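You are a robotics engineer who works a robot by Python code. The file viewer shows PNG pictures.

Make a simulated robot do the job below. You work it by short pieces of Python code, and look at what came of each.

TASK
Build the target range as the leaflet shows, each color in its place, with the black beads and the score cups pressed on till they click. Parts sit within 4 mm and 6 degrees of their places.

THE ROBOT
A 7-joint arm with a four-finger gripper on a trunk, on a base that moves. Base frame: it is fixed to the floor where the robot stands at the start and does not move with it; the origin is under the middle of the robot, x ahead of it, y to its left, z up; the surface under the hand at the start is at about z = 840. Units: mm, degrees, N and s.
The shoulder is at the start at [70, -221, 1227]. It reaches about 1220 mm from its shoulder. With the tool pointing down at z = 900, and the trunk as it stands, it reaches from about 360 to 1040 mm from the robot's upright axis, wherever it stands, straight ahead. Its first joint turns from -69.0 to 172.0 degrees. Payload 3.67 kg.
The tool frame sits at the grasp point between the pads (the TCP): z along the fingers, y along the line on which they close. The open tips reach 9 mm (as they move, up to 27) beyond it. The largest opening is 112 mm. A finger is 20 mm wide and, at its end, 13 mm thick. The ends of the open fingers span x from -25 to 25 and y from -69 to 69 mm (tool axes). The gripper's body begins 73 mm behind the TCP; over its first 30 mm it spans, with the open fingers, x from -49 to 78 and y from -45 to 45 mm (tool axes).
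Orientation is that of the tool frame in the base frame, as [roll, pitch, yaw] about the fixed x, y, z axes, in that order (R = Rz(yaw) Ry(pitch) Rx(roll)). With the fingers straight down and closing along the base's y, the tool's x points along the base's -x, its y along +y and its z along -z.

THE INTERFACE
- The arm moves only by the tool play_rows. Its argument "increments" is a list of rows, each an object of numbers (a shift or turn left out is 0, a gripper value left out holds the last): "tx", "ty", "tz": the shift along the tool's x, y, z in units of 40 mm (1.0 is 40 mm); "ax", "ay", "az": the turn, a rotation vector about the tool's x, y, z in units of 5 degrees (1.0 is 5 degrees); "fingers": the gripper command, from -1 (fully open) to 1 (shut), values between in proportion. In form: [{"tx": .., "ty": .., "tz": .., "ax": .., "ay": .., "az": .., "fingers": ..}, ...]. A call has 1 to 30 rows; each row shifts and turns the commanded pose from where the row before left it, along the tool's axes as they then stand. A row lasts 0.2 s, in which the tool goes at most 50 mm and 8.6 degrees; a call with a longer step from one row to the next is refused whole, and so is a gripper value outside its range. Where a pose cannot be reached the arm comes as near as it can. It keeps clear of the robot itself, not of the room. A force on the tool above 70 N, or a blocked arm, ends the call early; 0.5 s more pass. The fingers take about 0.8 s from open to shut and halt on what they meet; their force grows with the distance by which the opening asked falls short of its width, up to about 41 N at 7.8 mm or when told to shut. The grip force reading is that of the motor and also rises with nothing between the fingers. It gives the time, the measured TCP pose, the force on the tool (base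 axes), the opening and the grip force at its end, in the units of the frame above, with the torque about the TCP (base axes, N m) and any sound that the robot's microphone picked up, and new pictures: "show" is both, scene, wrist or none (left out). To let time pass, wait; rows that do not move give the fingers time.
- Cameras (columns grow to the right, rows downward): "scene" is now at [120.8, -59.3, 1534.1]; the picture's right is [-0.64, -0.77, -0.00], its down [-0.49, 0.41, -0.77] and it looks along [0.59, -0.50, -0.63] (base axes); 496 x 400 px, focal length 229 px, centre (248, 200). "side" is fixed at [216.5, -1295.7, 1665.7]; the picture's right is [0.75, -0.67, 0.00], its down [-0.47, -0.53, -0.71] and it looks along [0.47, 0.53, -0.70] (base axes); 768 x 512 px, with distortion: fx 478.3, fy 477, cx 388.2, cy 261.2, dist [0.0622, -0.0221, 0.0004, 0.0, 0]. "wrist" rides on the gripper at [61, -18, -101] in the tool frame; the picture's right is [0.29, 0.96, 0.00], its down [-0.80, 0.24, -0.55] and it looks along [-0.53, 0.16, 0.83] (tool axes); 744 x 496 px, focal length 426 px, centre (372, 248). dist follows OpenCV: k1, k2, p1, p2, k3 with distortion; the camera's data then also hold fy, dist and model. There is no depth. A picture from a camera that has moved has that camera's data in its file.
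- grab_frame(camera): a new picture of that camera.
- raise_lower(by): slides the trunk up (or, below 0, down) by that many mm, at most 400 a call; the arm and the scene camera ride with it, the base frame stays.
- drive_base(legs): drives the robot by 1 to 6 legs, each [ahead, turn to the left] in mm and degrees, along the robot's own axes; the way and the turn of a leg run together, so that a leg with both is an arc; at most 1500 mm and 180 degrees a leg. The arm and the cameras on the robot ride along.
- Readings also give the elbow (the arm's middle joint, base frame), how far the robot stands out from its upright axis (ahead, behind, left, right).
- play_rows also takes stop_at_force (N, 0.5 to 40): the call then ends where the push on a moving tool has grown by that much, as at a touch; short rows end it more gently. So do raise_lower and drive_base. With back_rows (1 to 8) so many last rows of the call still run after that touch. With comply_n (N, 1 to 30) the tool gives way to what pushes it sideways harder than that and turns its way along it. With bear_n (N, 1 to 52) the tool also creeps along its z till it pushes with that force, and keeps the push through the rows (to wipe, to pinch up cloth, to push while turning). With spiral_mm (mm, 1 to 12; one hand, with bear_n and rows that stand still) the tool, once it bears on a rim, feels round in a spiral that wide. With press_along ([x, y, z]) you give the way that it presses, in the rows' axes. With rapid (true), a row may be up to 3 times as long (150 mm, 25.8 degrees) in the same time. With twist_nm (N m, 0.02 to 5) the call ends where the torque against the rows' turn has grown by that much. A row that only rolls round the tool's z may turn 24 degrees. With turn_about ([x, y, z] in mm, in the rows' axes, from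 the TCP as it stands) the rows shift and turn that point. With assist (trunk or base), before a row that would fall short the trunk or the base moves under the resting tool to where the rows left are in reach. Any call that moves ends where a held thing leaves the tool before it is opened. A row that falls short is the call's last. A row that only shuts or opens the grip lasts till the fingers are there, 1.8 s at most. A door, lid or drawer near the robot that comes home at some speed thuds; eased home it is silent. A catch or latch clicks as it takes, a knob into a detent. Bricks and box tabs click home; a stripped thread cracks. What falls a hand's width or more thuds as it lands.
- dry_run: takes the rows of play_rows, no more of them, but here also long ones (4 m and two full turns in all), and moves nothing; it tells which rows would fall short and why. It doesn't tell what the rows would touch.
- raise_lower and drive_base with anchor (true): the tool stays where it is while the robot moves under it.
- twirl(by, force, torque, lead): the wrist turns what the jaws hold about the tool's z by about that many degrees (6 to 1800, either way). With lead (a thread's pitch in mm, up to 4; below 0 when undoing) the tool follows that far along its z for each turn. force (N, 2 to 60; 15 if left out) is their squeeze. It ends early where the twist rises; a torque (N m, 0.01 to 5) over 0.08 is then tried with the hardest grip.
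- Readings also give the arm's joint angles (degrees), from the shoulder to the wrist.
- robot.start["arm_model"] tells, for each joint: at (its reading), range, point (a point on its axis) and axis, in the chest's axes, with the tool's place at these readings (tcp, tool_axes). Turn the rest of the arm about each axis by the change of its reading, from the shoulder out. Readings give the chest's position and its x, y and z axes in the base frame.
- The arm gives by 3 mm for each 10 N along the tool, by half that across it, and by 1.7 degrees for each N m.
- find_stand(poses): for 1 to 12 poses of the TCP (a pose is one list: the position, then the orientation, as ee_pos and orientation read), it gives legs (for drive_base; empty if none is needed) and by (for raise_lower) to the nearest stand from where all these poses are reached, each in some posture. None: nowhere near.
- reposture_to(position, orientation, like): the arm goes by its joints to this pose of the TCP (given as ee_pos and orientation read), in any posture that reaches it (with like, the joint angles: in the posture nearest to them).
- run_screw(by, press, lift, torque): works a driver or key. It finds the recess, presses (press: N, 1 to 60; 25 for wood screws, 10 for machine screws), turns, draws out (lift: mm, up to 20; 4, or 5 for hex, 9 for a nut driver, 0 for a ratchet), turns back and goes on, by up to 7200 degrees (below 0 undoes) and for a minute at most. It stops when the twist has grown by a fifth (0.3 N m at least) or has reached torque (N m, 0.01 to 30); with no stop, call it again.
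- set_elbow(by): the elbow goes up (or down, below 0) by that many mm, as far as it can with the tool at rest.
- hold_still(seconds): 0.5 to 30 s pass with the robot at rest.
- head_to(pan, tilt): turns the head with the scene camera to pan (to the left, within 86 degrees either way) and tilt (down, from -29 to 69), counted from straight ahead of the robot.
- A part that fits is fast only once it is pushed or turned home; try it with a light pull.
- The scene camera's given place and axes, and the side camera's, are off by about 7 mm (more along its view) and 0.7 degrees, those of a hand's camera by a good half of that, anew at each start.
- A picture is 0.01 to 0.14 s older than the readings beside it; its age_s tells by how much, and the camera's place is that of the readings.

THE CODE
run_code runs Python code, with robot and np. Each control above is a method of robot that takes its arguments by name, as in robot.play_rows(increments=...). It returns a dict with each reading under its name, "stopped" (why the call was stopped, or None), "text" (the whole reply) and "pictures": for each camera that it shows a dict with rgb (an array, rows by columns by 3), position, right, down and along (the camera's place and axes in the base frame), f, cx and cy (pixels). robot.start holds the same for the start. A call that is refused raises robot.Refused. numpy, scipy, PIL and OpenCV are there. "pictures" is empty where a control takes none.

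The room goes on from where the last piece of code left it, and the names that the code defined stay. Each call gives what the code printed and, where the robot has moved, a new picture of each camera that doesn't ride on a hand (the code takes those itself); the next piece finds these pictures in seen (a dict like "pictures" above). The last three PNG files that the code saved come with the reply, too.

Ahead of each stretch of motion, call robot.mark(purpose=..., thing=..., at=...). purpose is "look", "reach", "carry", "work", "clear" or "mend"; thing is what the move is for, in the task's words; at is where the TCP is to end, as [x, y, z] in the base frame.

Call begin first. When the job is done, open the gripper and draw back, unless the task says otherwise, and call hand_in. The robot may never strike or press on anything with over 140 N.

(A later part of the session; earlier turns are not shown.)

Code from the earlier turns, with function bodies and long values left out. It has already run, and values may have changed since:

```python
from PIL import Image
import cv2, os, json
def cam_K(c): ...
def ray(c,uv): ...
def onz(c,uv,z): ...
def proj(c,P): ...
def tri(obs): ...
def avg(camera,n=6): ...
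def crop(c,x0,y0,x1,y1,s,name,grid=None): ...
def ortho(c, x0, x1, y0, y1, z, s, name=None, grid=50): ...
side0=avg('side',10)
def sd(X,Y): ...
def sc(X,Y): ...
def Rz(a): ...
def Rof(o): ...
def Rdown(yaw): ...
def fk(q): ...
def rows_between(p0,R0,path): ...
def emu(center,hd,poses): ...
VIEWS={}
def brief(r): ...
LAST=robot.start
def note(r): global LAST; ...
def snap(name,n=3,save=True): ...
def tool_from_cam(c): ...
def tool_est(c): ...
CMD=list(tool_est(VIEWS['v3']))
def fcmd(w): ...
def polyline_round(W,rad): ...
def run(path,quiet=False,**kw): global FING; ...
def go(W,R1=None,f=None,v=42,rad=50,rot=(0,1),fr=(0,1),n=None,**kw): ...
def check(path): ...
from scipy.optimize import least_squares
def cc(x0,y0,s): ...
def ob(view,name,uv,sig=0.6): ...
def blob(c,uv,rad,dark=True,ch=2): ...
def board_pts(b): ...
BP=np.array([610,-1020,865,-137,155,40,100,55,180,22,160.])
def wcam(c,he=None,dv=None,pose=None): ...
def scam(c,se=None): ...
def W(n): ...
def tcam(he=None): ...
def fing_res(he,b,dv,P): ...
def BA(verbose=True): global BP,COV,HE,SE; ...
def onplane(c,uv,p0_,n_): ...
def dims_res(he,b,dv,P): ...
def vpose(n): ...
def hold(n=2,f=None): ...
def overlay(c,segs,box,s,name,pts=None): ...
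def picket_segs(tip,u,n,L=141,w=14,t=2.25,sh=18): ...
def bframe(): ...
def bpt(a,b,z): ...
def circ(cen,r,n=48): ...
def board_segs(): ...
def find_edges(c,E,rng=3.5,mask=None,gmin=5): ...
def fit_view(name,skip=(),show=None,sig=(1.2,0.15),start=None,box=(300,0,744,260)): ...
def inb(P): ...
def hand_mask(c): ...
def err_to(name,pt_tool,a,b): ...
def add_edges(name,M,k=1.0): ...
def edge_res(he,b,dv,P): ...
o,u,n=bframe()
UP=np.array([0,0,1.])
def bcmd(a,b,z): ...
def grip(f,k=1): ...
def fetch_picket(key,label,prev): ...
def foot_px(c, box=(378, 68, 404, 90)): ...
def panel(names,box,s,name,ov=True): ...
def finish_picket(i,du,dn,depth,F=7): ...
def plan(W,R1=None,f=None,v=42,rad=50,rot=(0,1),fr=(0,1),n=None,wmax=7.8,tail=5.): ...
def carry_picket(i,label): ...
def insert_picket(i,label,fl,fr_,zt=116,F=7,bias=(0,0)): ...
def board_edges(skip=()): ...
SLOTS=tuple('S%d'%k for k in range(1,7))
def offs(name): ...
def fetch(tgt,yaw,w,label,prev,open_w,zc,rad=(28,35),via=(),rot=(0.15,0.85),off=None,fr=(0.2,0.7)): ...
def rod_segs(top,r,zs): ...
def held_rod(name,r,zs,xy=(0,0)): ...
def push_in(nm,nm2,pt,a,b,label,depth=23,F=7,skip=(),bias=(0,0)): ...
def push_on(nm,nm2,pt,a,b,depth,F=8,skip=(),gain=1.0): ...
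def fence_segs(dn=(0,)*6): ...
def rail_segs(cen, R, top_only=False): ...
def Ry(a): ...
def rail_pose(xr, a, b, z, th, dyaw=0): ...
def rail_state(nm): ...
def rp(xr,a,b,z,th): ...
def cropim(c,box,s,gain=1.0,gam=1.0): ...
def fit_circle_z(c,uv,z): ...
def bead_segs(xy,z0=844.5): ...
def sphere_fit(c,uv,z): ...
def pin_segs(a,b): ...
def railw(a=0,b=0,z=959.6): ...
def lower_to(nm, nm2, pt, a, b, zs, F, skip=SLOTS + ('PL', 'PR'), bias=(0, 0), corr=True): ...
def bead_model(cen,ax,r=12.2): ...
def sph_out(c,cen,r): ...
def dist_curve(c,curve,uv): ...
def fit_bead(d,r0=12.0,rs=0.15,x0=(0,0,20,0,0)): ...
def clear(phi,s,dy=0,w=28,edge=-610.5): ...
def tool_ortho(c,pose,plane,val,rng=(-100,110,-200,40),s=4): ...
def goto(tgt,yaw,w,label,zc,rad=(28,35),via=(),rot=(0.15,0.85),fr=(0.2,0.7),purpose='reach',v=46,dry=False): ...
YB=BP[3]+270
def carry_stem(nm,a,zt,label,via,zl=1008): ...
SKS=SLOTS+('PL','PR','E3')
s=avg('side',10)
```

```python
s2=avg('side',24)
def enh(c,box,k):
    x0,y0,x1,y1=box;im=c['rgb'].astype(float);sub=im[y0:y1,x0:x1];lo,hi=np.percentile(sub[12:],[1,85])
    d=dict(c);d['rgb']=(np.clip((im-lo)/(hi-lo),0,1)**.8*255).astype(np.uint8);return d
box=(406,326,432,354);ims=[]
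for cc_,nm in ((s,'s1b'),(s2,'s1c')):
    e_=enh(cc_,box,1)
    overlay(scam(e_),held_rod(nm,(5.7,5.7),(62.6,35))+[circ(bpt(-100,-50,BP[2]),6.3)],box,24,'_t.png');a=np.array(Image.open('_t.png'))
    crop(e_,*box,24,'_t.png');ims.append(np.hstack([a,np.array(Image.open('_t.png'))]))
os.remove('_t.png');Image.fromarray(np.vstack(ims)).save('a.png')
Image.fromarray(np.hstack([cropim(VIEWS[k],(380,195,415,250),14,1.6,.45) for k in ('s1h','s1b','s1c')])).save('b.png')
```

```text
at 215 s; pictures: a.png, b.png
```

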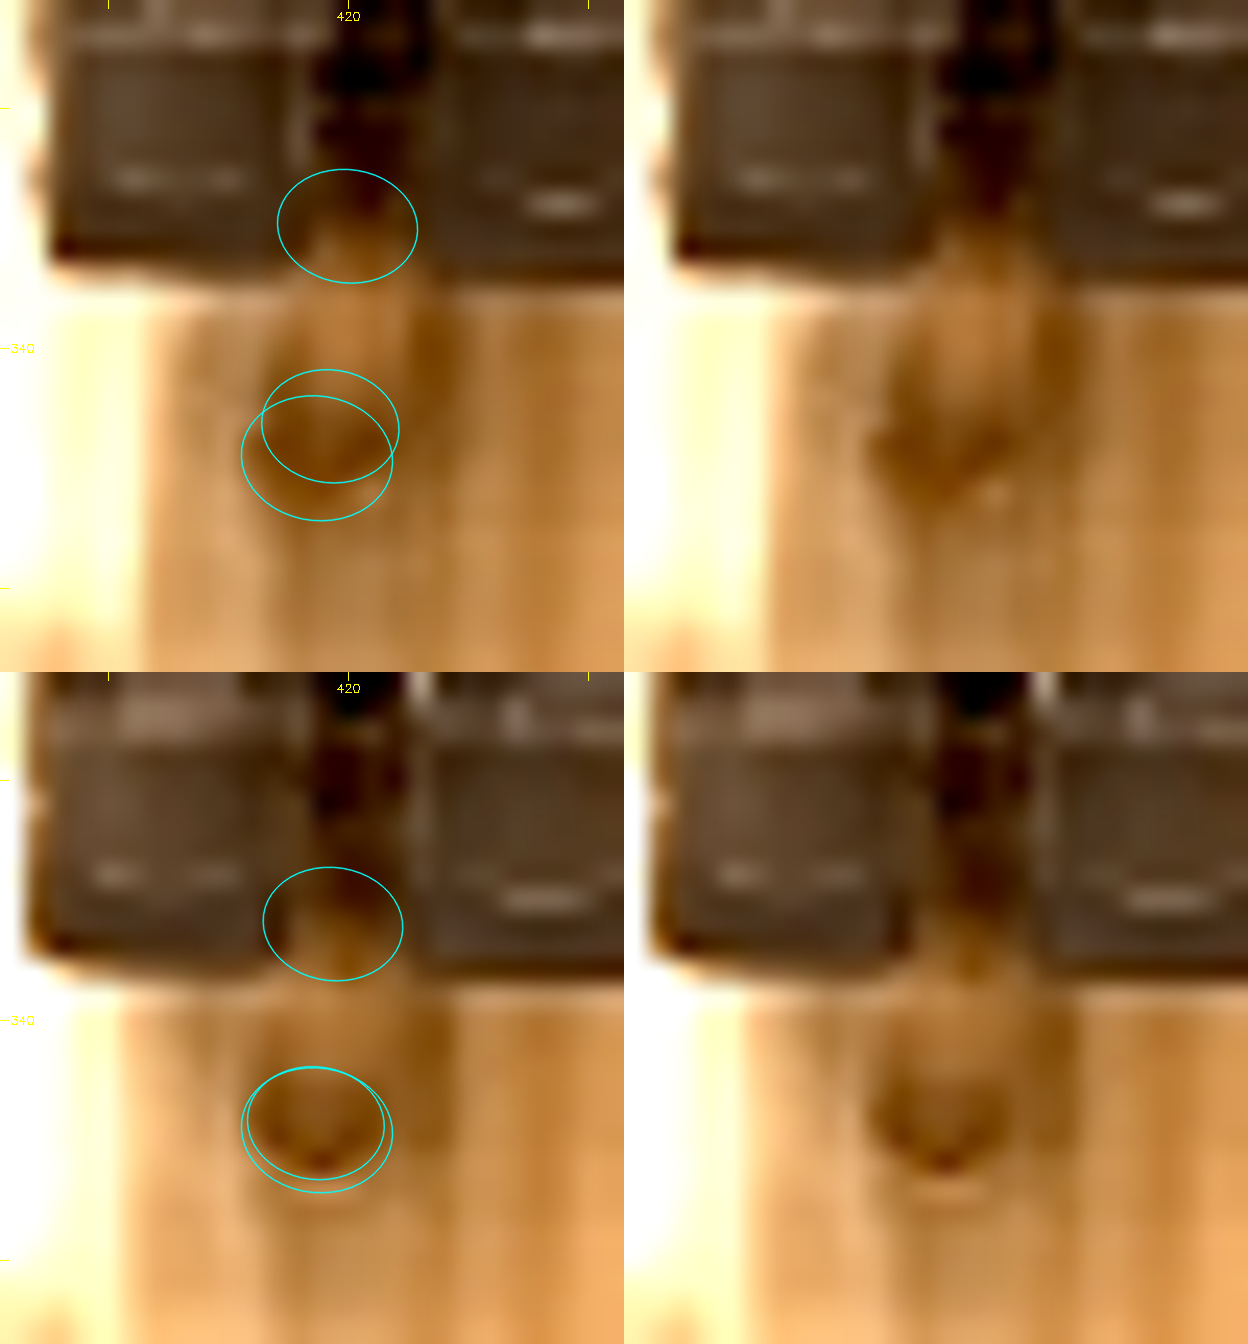

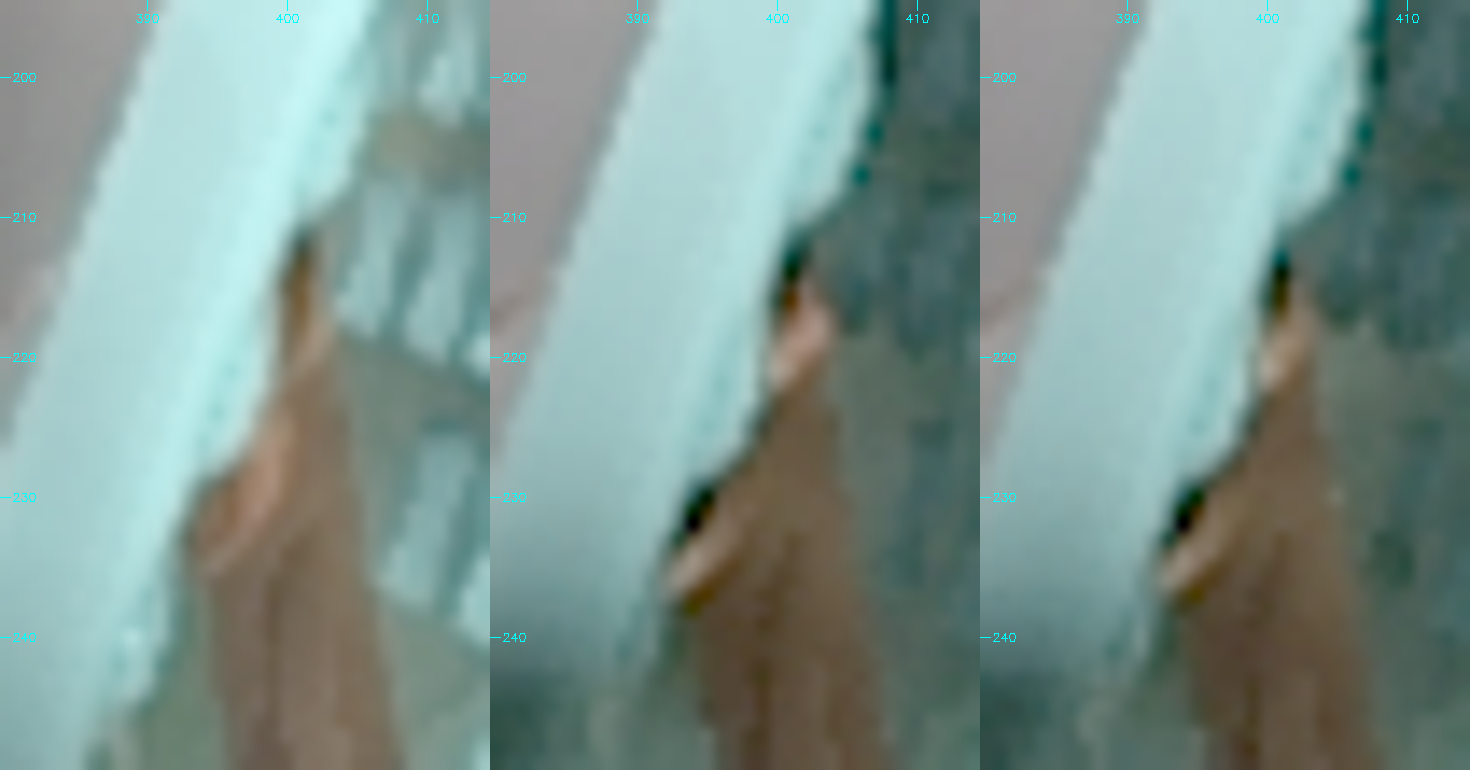

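```python
d=push_on('s1c','s1d',(0,0,62.6),-99.0,-50.1,20,F=6,skip=SKS+('HL',))
```

```text
err [1.24 0.02] h 0.7
{'time': 216.8, 'ee_pos': [639.2, -921.8, 917.1], 'orientation': [-180.0, 0.1, 137.2], 'force': [0.8, 0.3, 2.2], 'moment': [0.08, -0.04, -0.02], 'grip_width': 2.7, 'gripper_force': 37.8, 'joint angles': [134.2, 15.6, -38.8, 113.2, 41.1, -27.6, -41.4]} stopped: stopped in row 7: the force on the tool changed by as much as was asked; the commanded pose now lies on the row's line, as far along as the tool got
    ["joints allow a turn about the tool's z of: [230.0, -220.0]", "stopped in row 7: the force on the tool changed by as much as was asked; the commanded pose now lies on the row's line, as far along as the tool got"]
   meas-cmd [ 0.8 -0.5  0.6] [-0.07 -0.07  0.14]
s1d dv [-0.54  0.11 -0.32  0.01 -0.04  0.09] {np.str_('CL'): (10, -0.02, 0.12), np.str_('E0'): (15, 0.0, 0.07), np.str_('HM'): (24, -0.12, 0.13)}
tool in board [-99.2  -49.75 916.67] cmd [-99.29 -49.83 921.3 ] depth 18.7
at 217 s; pictures: scene, side, s1d.png
```

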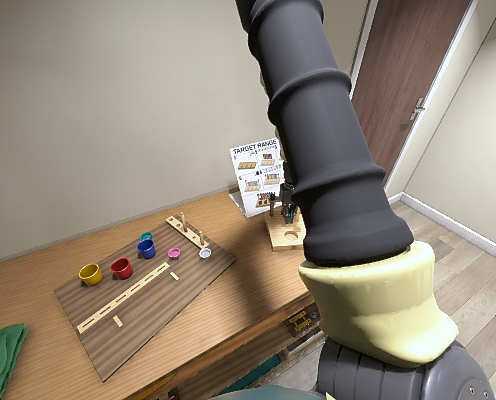

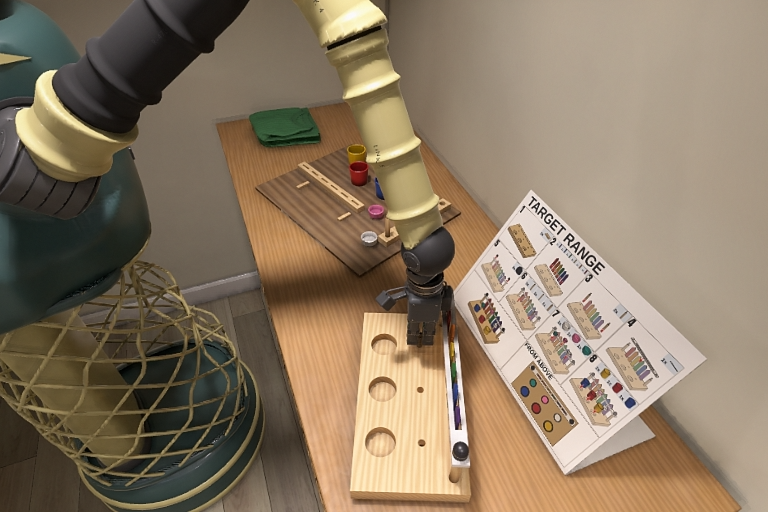

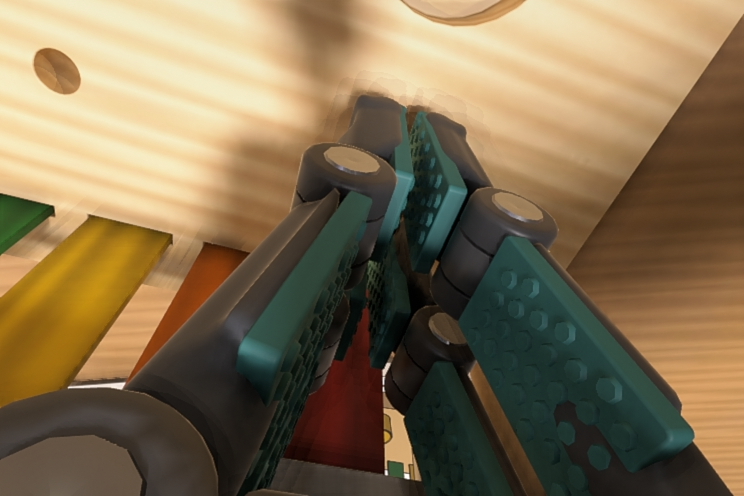

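```python
robot.mark(purpose='clear',thing='short stem',at=bpt(-100,-52,990).round(1).tolist())
grip(fcmd(30));brief(LAST);c=snap('s1e',save=False);fit_view('s1e',skip=SKS+('HL',))
overlay(W('s1e'),[circ(bpt(-100,-50,z),r_) for z,r_ in ((872.8,6.3),(904,5.75),(912,3.8))],(330,100,450,280),6,'b.png')
OFFT=np.array([-1.8,0.3,-4.2])
goto([914.2,-625.2,911.5],180,30,'tall stem',(985,1022),via=[bcmd(-200,-80,1005)],rad=(30,22))
c=snap('s2a');print(offs('s2a'))
overlay(W('s2a'),rod_segs([914.2,-625.2],(3.8,5.75,5.75),(962.6,954.6,864)),(280,60,500,496),3,'a.png')
```

```text
{'time': 217.6, 'ee_pos': [640.4, -920.0, 916.3], 'orientation': [179.8, 0.0, 137.4], 'force': [3.7, 2.7, 0.5], 'moment': [0.04, -0.06, 0.0], 'grip_width': 29.7, 'gripper_force': 0.1, 'joint angles': [134.2, 15.6, -38.7, 113.2, 41.1, -27.7, -41.4]} stopped: None
    ['mean force: [2.24, 2.78, 1.05]', "joints allow a turn about the tool's z of: [230.0, -220.0]"]
s1e dv [ 2.05  2.54 -0.07 -0.02 -0.01  0.15] {np.str_('CL'): (8, -0.04, 0.2), np.str_('E0'): (11, 0.01, 0.06), np.str_('HM'): (19, -0.1, 0.28)}
17 every row is in reach
{'time': 222.2, 'ee_pos': [915.4, -625.2, 913.0], 'orientation': [179.9, -0.1, 179.9], 'force': [0.2, -0.3, -0.4], 'moment': [0.01, -0.03, -0.01], 'grip_width': 29.9, 'gripper_force': 0.1, 'joint angles': [127.3, -10.3, -16.9, 99.9, 35.9, -34.9, -41.6]} stopped: None
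    ["joints allow a turn about the tool's z of: [70.0, -200.0]"]
   meas-cmd [-0.6  0.3 -2.7] [ 0.1  0.1 -0.1]
[-0.00744635 -0.13872267 -4.16270009]
at 222 s; pictures: scene, side, b.png, s2a.png, a.png
```

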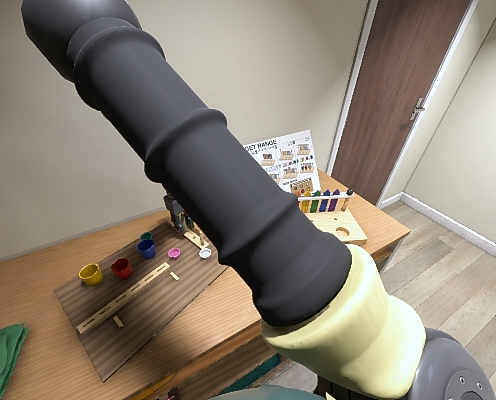

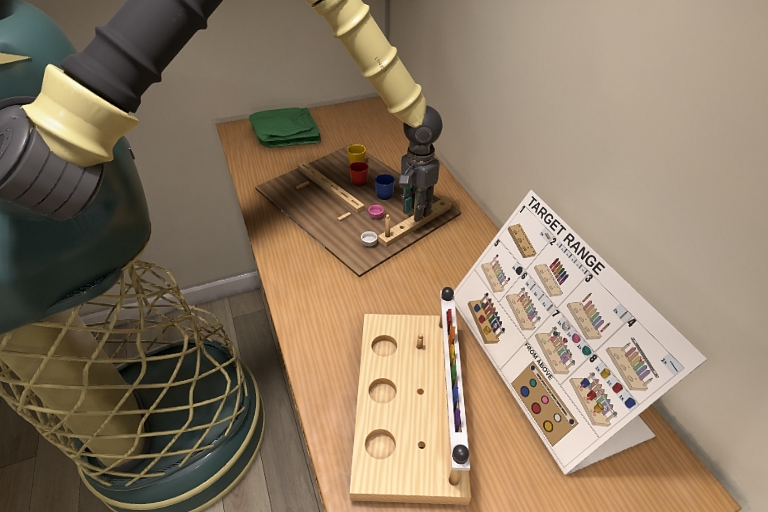

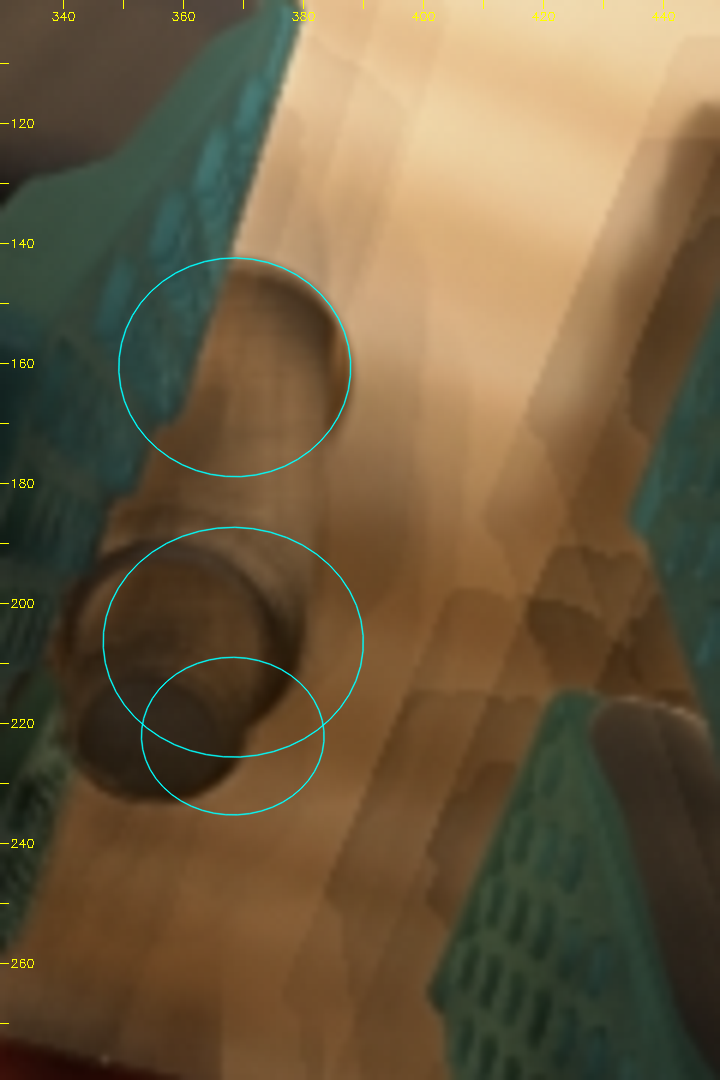

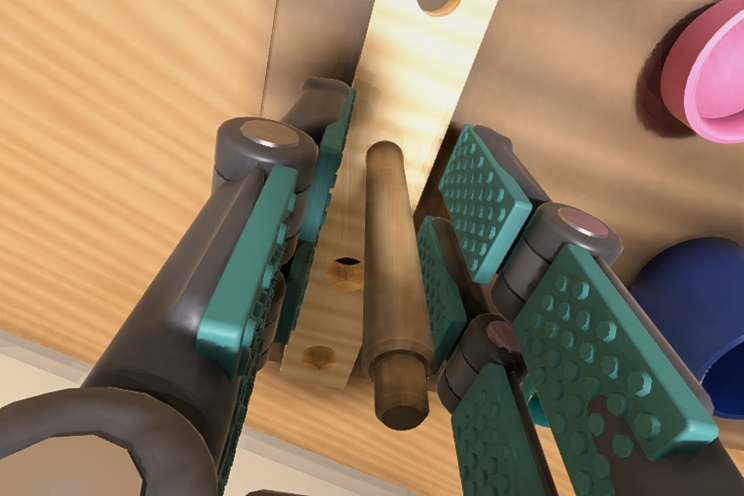

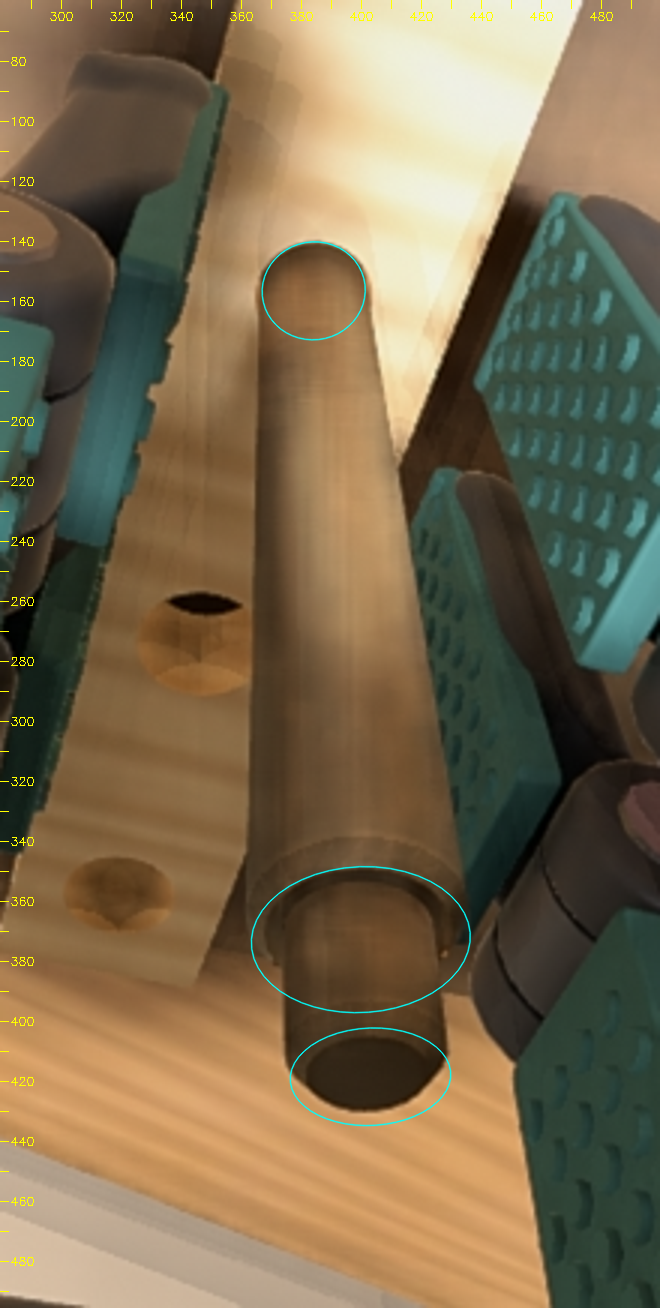

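```python
import inspect
sd=avg('side',12); sc=avg('scene',8)
Image.fromarray(sd['rgb']).save('sd.png')
cs=scam(sd)
uv=proj(cs,np.array([bpt(a,b,BP[2]) for a,b in ((-180,25),(180,25),(180,-165),(-180,-165))]));print(uv)
x0,y0=(uv.min(0)-[20,70]).astype(int);x1,y1=(uv.max(0)+20).astype(int);print(x0,y0,x1,y1)
overlay(cs,board_segs(),(x0,y0,x1,y1),5,'a.png')
Image.fromarray(sc['rgb']).resize((992,800),Image.BICUBIC).save('sc.png')
```

```text
[[453.35039367 314.33331771]
 [470.59540127 494.46041258]
 [349.41903793 490.56014723]
 [363.81901217 312.06598544]]
329 242 490 514
at 222 s; pictures: sd.png, a.png, sc.png
```

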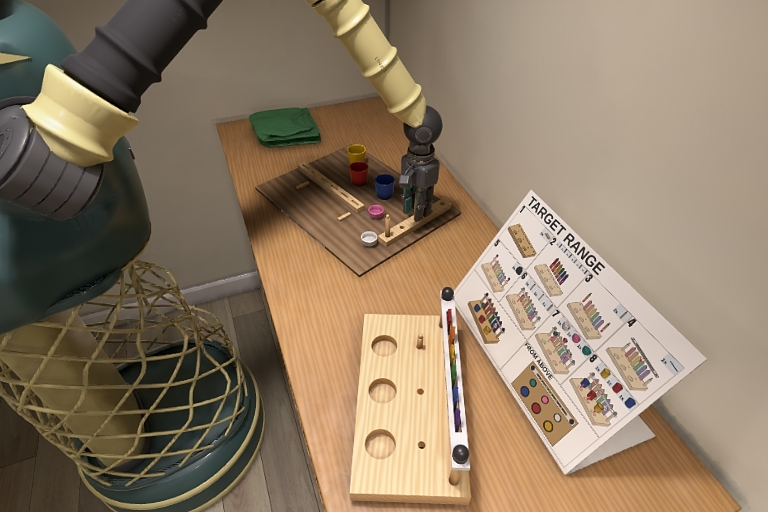

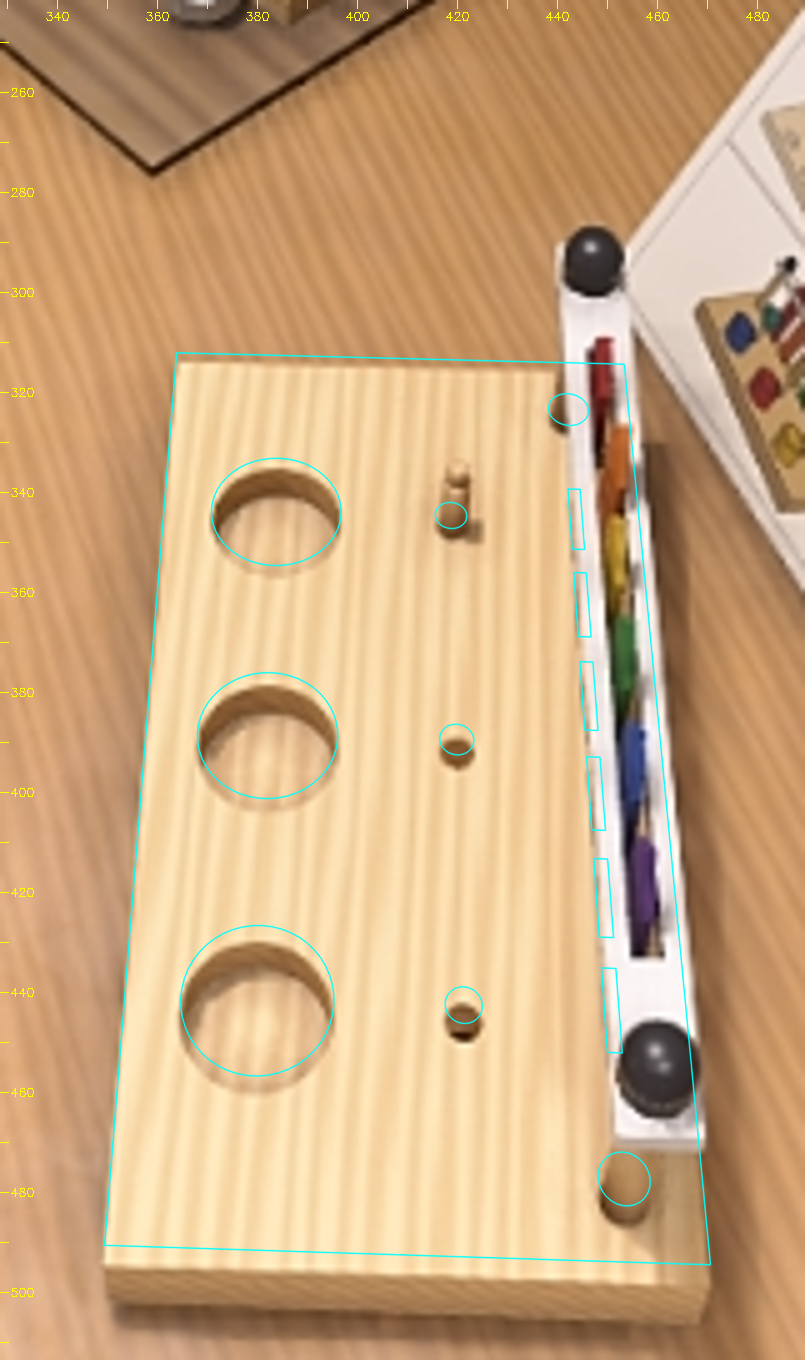

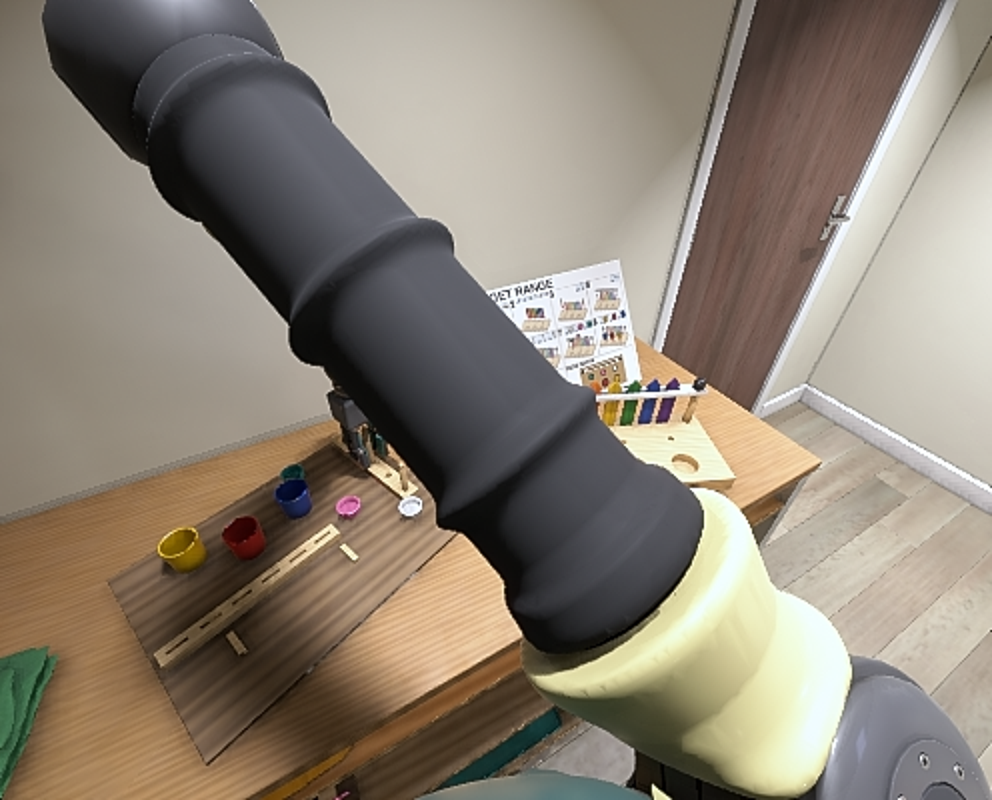

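```python
BP_OLD=BP.copy()
def fit_board(c,skip,start=(0,0,0),rngs=(4,2.5,1.5),gmin=4):
    global BP
    keep=BP.copy();d=np.array(start,float)
    th=np.radians(keep[3]);u0=np.array([np.cos(th),np.sin(th),0]);n0=np.array([-u0[1],u0[0],0])
    def setb(d):
        BP[:]=keep;BP[:3]+=d[0]*u0+d[1]*n0;BP[3]+=d[2]
    for rng in rngs:
        setb(d);M=find_edges(c,board_edges(skip),rng,None,gmin)
        L=inb(np.array([m[0] for m in M]));U=np.array([m[1] for m in M]);N=np.array([m[2] for m in M])
        def f(dd):
            setb(dd);o,uu,nn=bframe();P=o+L[:,:1]*uu+L[:,1:2]*nn
            return ((proj(c,P)-U)*N).sum(1)
        s=least_squares(f,d,loss='cauchy',f_scale=.4);d=s.x
    tags=np.array([m[3] for m in M]);e=s.fun
    print(d.round(2),{t:(int((tags==t).sum()),round(float(np.median(e[tags==t])),2),round(float(np.std(e[tags==t])),2)) for t in sorted(set(tags))})
    BP[:]=keep
    return d
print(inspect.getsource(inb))
sk=SLOTS+('PL','PR','E3','HL')
d0=fit_board(scam(side0),sk)
d1=fit_board(cs,sk,(5,0,0))
print(d1-d0)
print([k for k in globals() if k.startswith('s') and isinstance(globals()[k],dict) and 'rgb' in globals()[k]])
```

```text
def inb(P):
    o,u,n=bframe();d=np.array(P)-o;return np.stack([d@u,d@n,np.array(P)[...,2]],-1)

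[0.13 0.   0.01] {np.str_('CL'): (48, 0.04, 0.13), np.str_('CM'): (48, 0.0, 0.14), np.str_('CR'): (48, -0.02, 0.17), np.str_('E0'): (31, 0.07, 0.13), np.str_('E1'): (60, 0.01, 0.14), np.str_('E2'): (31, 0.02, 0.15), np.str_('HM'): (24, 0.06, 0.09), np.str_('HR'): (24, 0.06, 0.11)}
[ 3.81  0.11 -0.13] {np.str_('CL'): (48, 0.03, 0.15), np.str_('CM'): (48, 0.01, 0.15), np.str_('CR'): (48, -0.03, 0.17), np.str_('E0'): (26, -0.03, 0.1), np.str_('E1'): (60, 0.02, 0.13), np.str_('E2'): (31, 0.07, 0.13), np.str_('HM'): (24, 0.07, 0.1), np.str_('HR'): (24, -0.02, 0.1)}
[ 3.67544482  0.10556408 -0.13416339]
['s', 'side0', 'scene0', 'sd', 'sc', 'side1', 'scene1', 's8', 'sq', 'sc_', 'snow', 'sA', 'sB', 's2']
at 222 s; pictures: none, as the robot has not moved
```

```python
dd=d1-d0
BP[:3]+=dd[0]*u+dd[1]*n;BP[3]+=dd[2];o,u,n=bframe();YB=BP[3]+270;print(BP,YB)
tp=bpt(-100,-50,0)
segs=board_segs()+[circ([tp[0],tp[1],z],r) for z,r in ((904,5.75),(912,3.8))]
overlay(cs,segs,(400,322,440,358),22,'a.png')
crop(sd,400,322,440,358,22,'b.png')
c=snap('s2b',4)
print(LAST['ee_pos'],LAST['grip_width'],tool_est(c)[0])
```

```text
[  604.84133084 -1030.66063877   872.78711387  -133.07081181   154.98218231    40.00427968   100.0139377     49.99564062   179.98025243    24.93431344   164.90555747] 136.92918819434956
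[915.4, -625.2, 913.0] 29.9 [ 915.99255365 -625.63872267  911.53729991]
at 222 s; pictures: a.png, b.png, s2b.png
```

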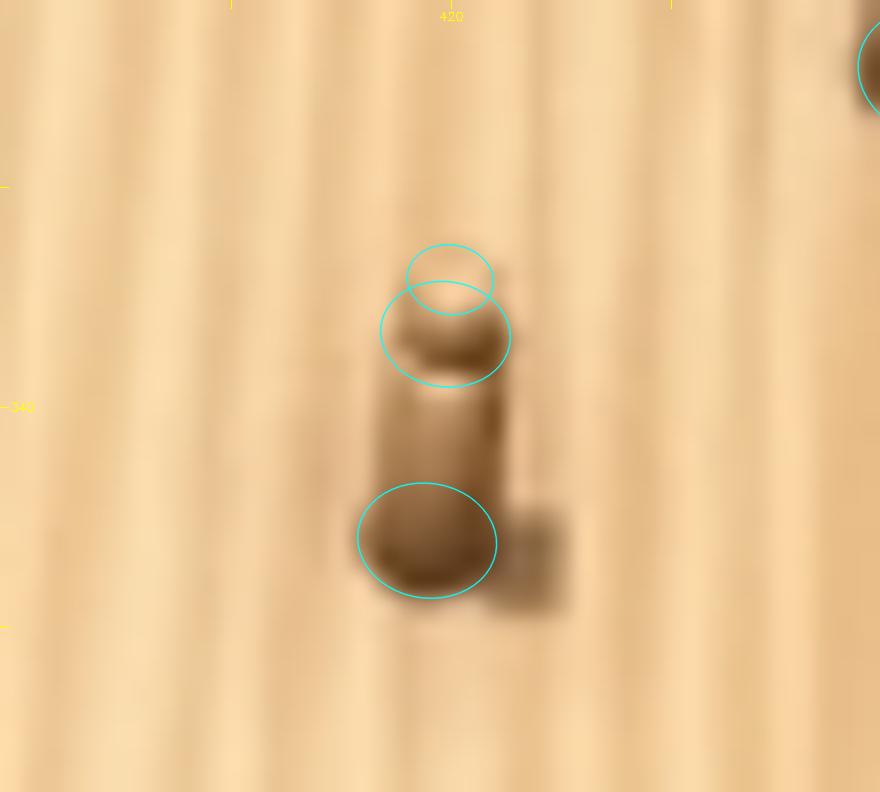

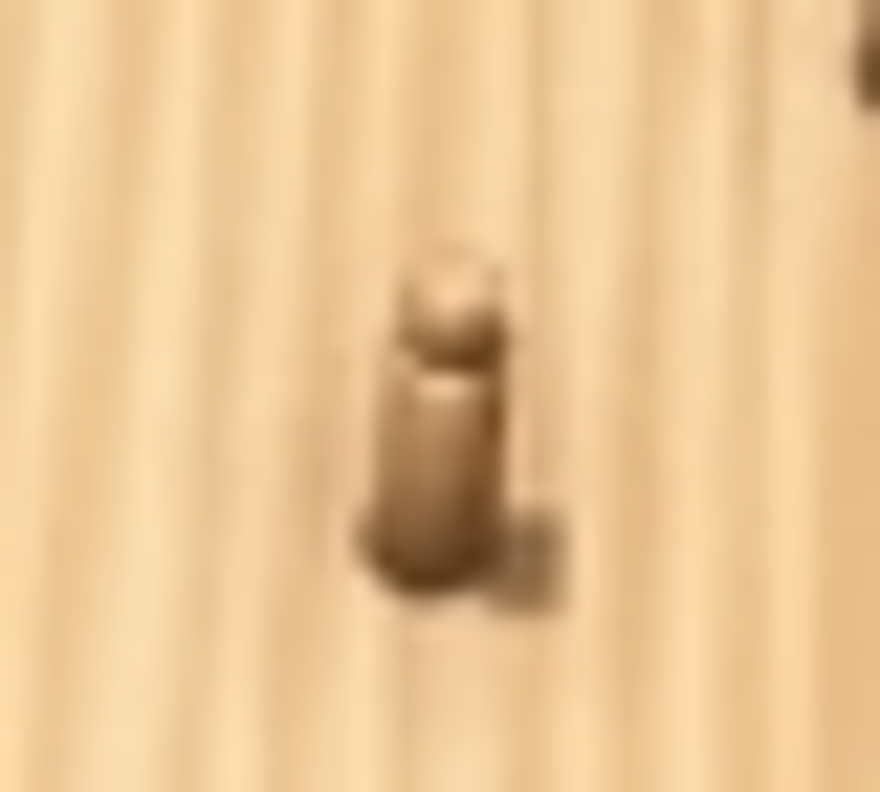

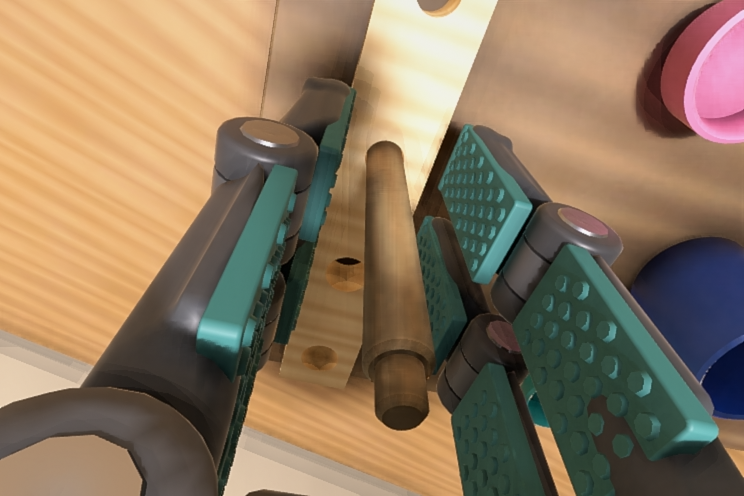

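```python
overlay(W('s2b'),rod_segs((913.8,-625.4),(5.75,5.75,3.8,3.8),(864,954.6,954.6,962.6)),(320,120,480,450),3,'b.png')
robot.mark(purpose='reach',thing='tall stem',at=[899.0,-625.4,911.5])
p=CMD[0]+[-17.0,0.2,0]
r=run([(CMD[0]+[-8.5,0.1,0],CMD[1],None),(p,CMD[1],fcmd(24))])
c=snap('s2c',4);print(tool_est(c)[0])
overlay(W('s2c'),rod_segs((913.8,-625.4),(5.75,5.75,3.8,3.8),(864,954.6,954.6,962.6)),(280,120,520,496),3,'a.png')
```

```text
{'time': 223.2, 'ee_pos': [898.3, -624.4, 912.0], 'orientation': [179.9, -0.1, 179.9], 'force': [0.5, 0.2, 0.4], 'moment': [-0.03, 0.01, 0.02], 'grip_width': 24.2, 'gripper_force': 0.1, 'joint angles': [128.6, -9.8, -16.1, 102.7, 36.0, -33.0, -42.5]} stopped: None
    ["joints allow a turn about the tool's z of: [70.0, -210.0]"]
   meas-cmd [-0.7  0.9 -3.7] [ 0.1  0.1 -0.1]
[ 898.25406593 -624.90704734  911.72103626]
at 223 s; pictures: scene, side, b.png, s2c.png, a.png
```

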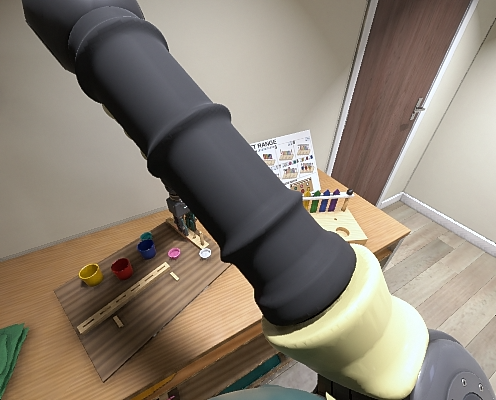

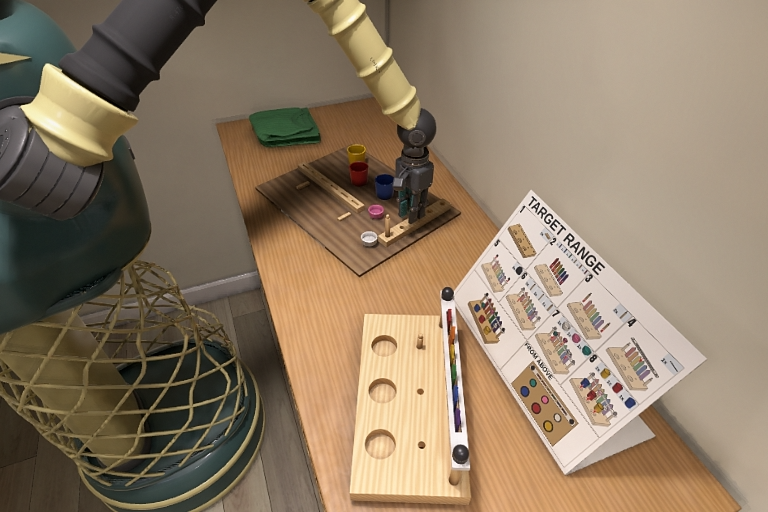

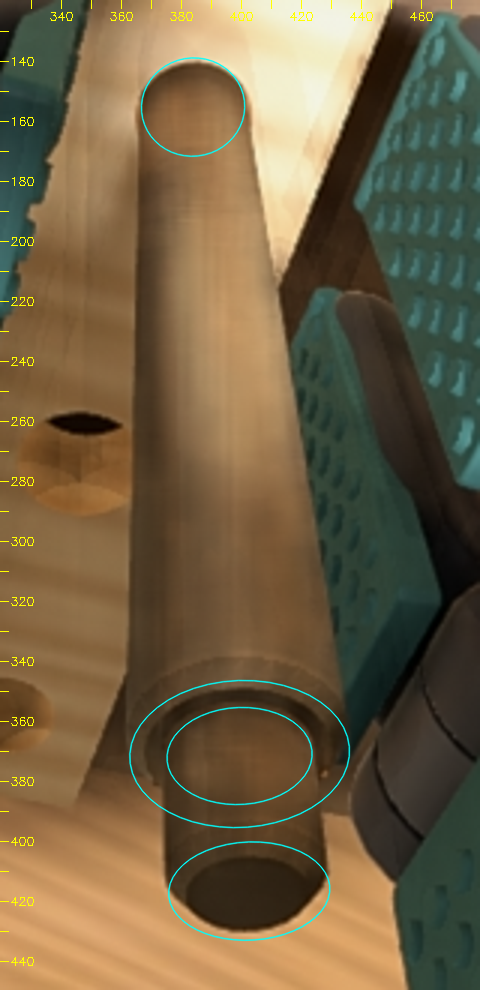

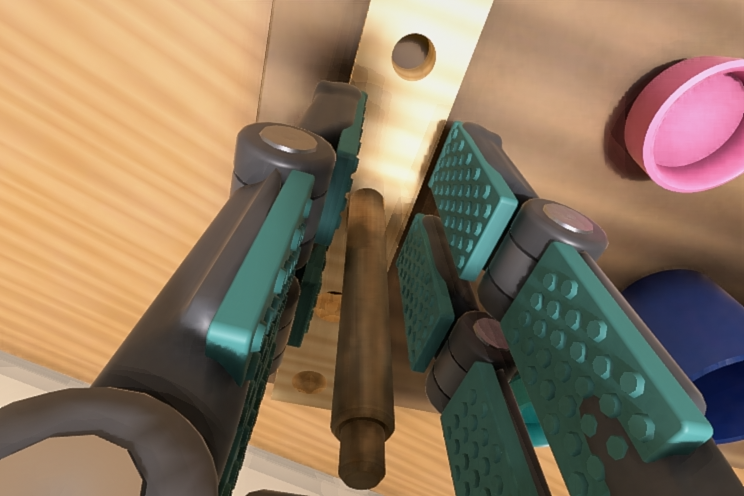

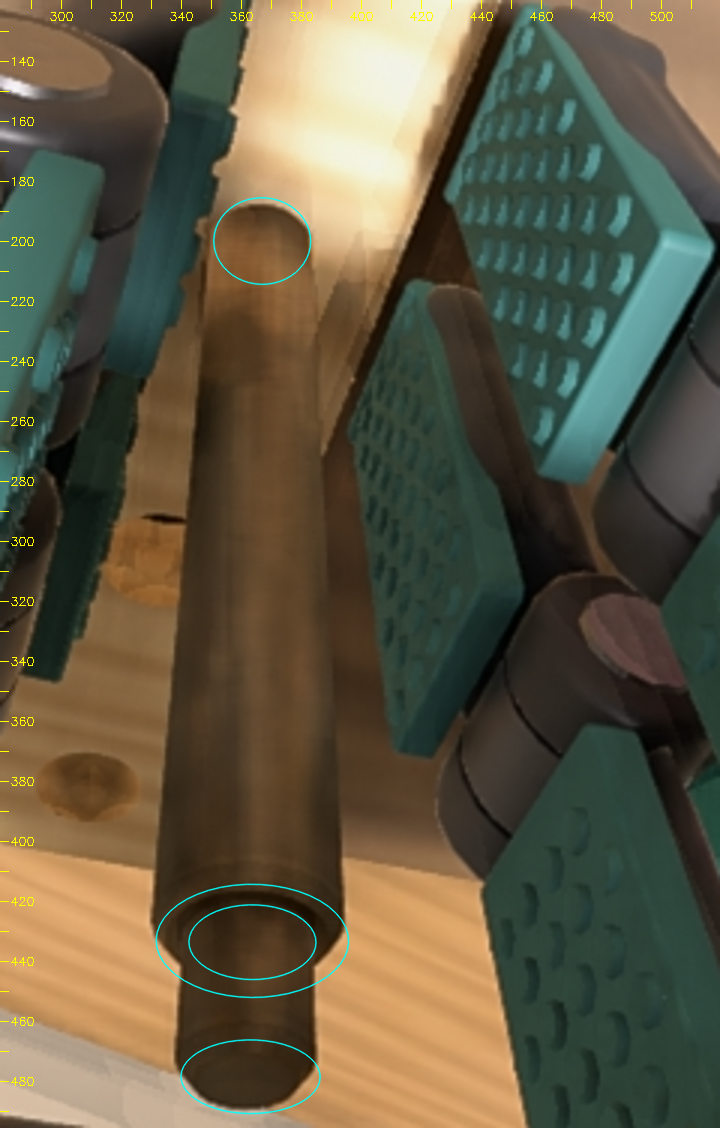

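```python
r=grip(fcmd(5.5));brief(r)
c=snap('s2g',4);print(tool_est(c)[0])
overlay(W('s2g'),rod_segs((913.8,-625.4),(5.75,5.75,3.8,3.8),(864,954.6,954.6,962.6)),(280,120,520,496),3,'a.png')
```

```text
{'time': 224.3, 'ee_pos': [898.5, -624.8, 912.5], 'orientation': [179.9, -0.1, 179.9], 'force': [-0.4, -0.1, 0.0], 'moment': [0.0, 0.01, 0.02], 'grip_width': 12.1, 'gripper_force': 24.4, 'joint angles': [128.6, -9.8, -16.2, 102.6, 35.9, -33.2, -42.5]} stopped: None
    ['mean force: [-0.03, -0.19, 0.25]', "joints allow a turn about the tool's z of: [70.0, -210.0]"]
[ 898.59309568 -624.78315479  912.20783223]
at 224 s; pictures: scene, side, s2g.png, a.png
```

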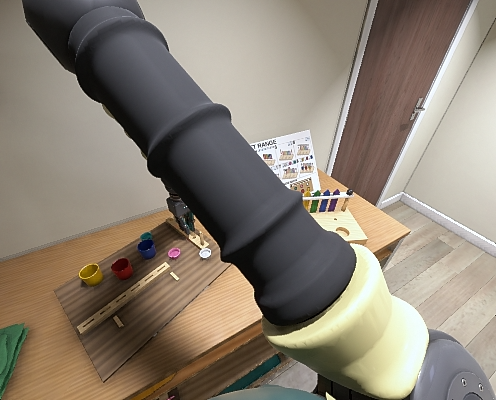

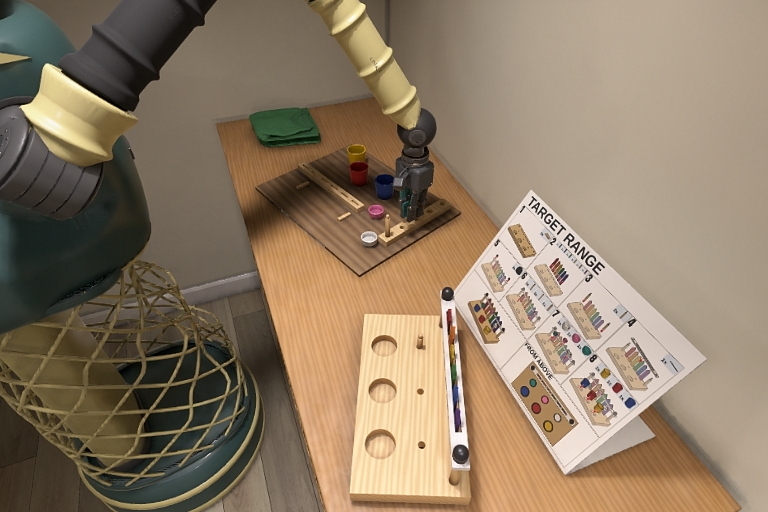

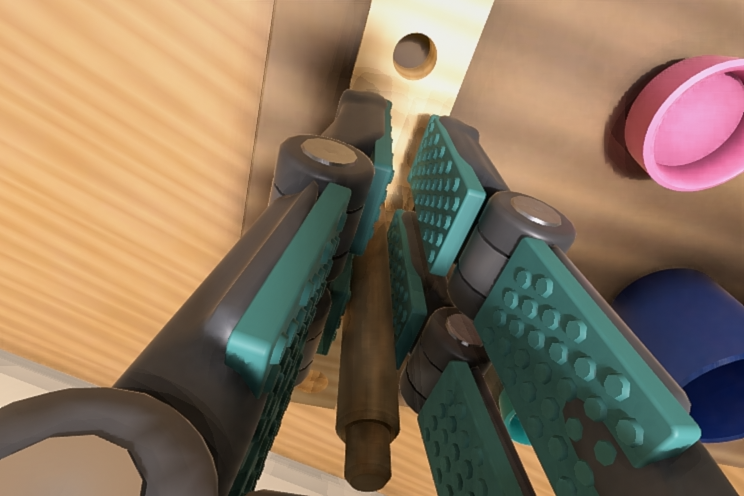

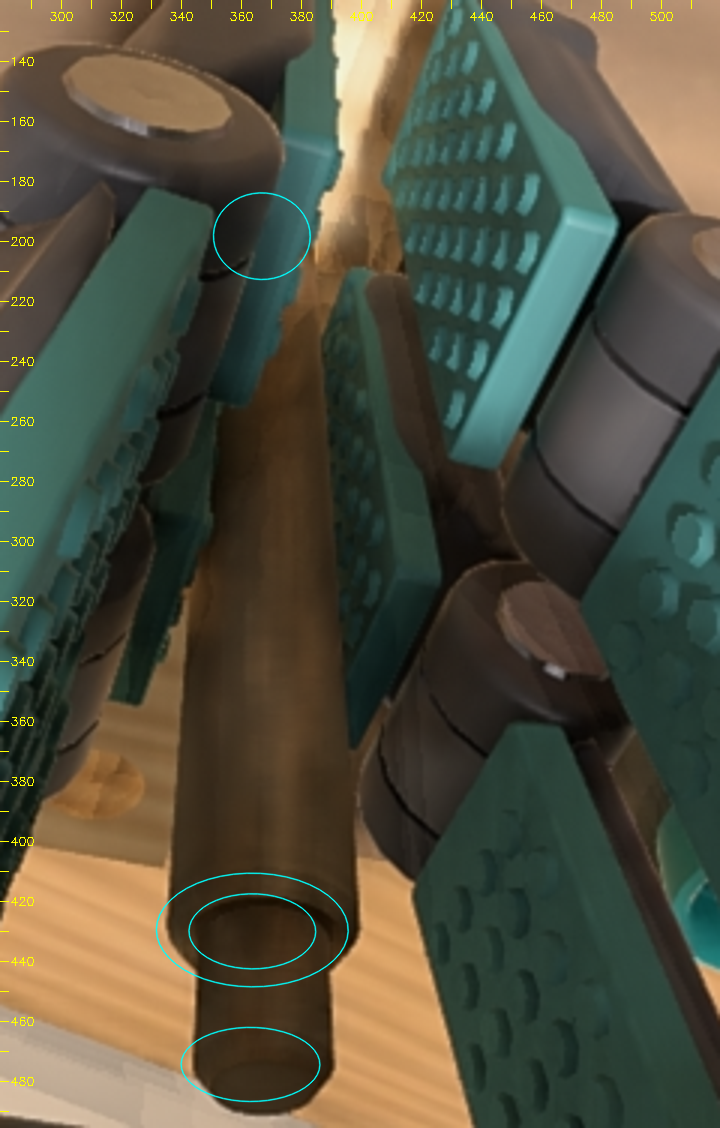

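```python
def carry_stem2(nm,a,pt,label,via,zl=1008,rot=(0.15,0.7)):
    p=CMD[0].copy();hov=bcmd(a,-50+pt[0],BP[2]+pt[2]+6)
    Wp=[p*[1,1,0]+UP*zl]+via+[hov+UP*38,hov]
    pa=plan(Wp,Rdown(YB),None,rad=[30]+[70]*len(via)+[20],rot=rot,v=44)
    Q=np.array([q[0] for q in pa]);ck=check(pa);print(len(pa),ck,inb(Q).round(0).tolist());assert 'every row' in ck
    robot.mark(purpose='carry',thing=label,at=bpt(a,-50+pt[0],BP[2]+pt[2]-20).round(1).tolist())
    run(pa);c=snap(nm);fit_view(nm,skip=SLOTS+('PL','PR','HL','HM','HR','E3'))
    overlay(W(nm),board_segs()+held_rod(nm,(5.7,),(pt[2],),pt[:2]),(0,0,744,496),2,'a.png')
    print('tool in board',inb(vpose(nm)[0]).round(2),'cmd',inb(CMD[0]).round(2),err_to(nm,np.array(pt),a,-50))
OFFZ=-4.2
PT2=np.array([-15.4,-0.1,64.4])
carry_stem2('s2h',0,PT2,'tall stem',[bpt(-190,-90,1008)],zl=1000)
```

```text
19 every row is in reach [[-497.0, -62.0, 923.0], [-497.0, -62.0, 944.0], [-496.0, -62.0, 978.0], [-466.0, -65.0, 1001.0], [-424.0, -69.0, 1002.0], [-383.0, -72.0, 1003.0], [-341.0, -76.0, 1004.0], [-300.0, -80.0, 1005.0], [-258.0, -84.0, 1006.0], [-216.0, -86.0, 1006.0], [-175.0, -86.0, 1005.0], [-133.0, -82.0, 1001.0], [-92.0, -77.0, 996.0], [-51.0, -71.0, 991.0], [-16.0, -67.0, 987.0], [-1.0, -64.0, 970.0], [-0.0, -64.0, 956.0], [-0.0, -64.0, 949.0], [-0.0, -64.0, 947.0]]
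{'time': 228.4, 'ee_pos': [557.9, -986.7, 942.9], 'orientation': [179.9, 0.0, 137.6], 'force': [-0.2, 0.7, 0.5], 'moment': [-0.02, 0.01, 0.03], 'grip_width': 12.1, 'gripper_force': 24.2, 'joint angles': [139.2, 21.5, -47.2, 113.0, 36.3, -29.5, -47.2]} stopped: None
    ["joints allow a turn about the tool's z of: [240.0, -200.0]"]
   meas-cmd [-0.1 -0.2 -4.5] [ 0.07 -0.07  0.67]
s2h dv [ 0.12  0.36 -0.06  0.    0.04 -0.18] {np.str_('CL'): (27, 0.21, 0.36), np.str_('CM'): (20, 0.04, 0.21), np.str_('E0'): (10, -0.08, 0.1)}
tool in board [ -0.68 -65.11 942.97] cmd [ -0.3  -64.4  947.39] (array([ 0.69460464, -0.19293653]), np.float64(5.757668801363934))
at 228 s; pictures: scene, side, s2h.png, a.png
```

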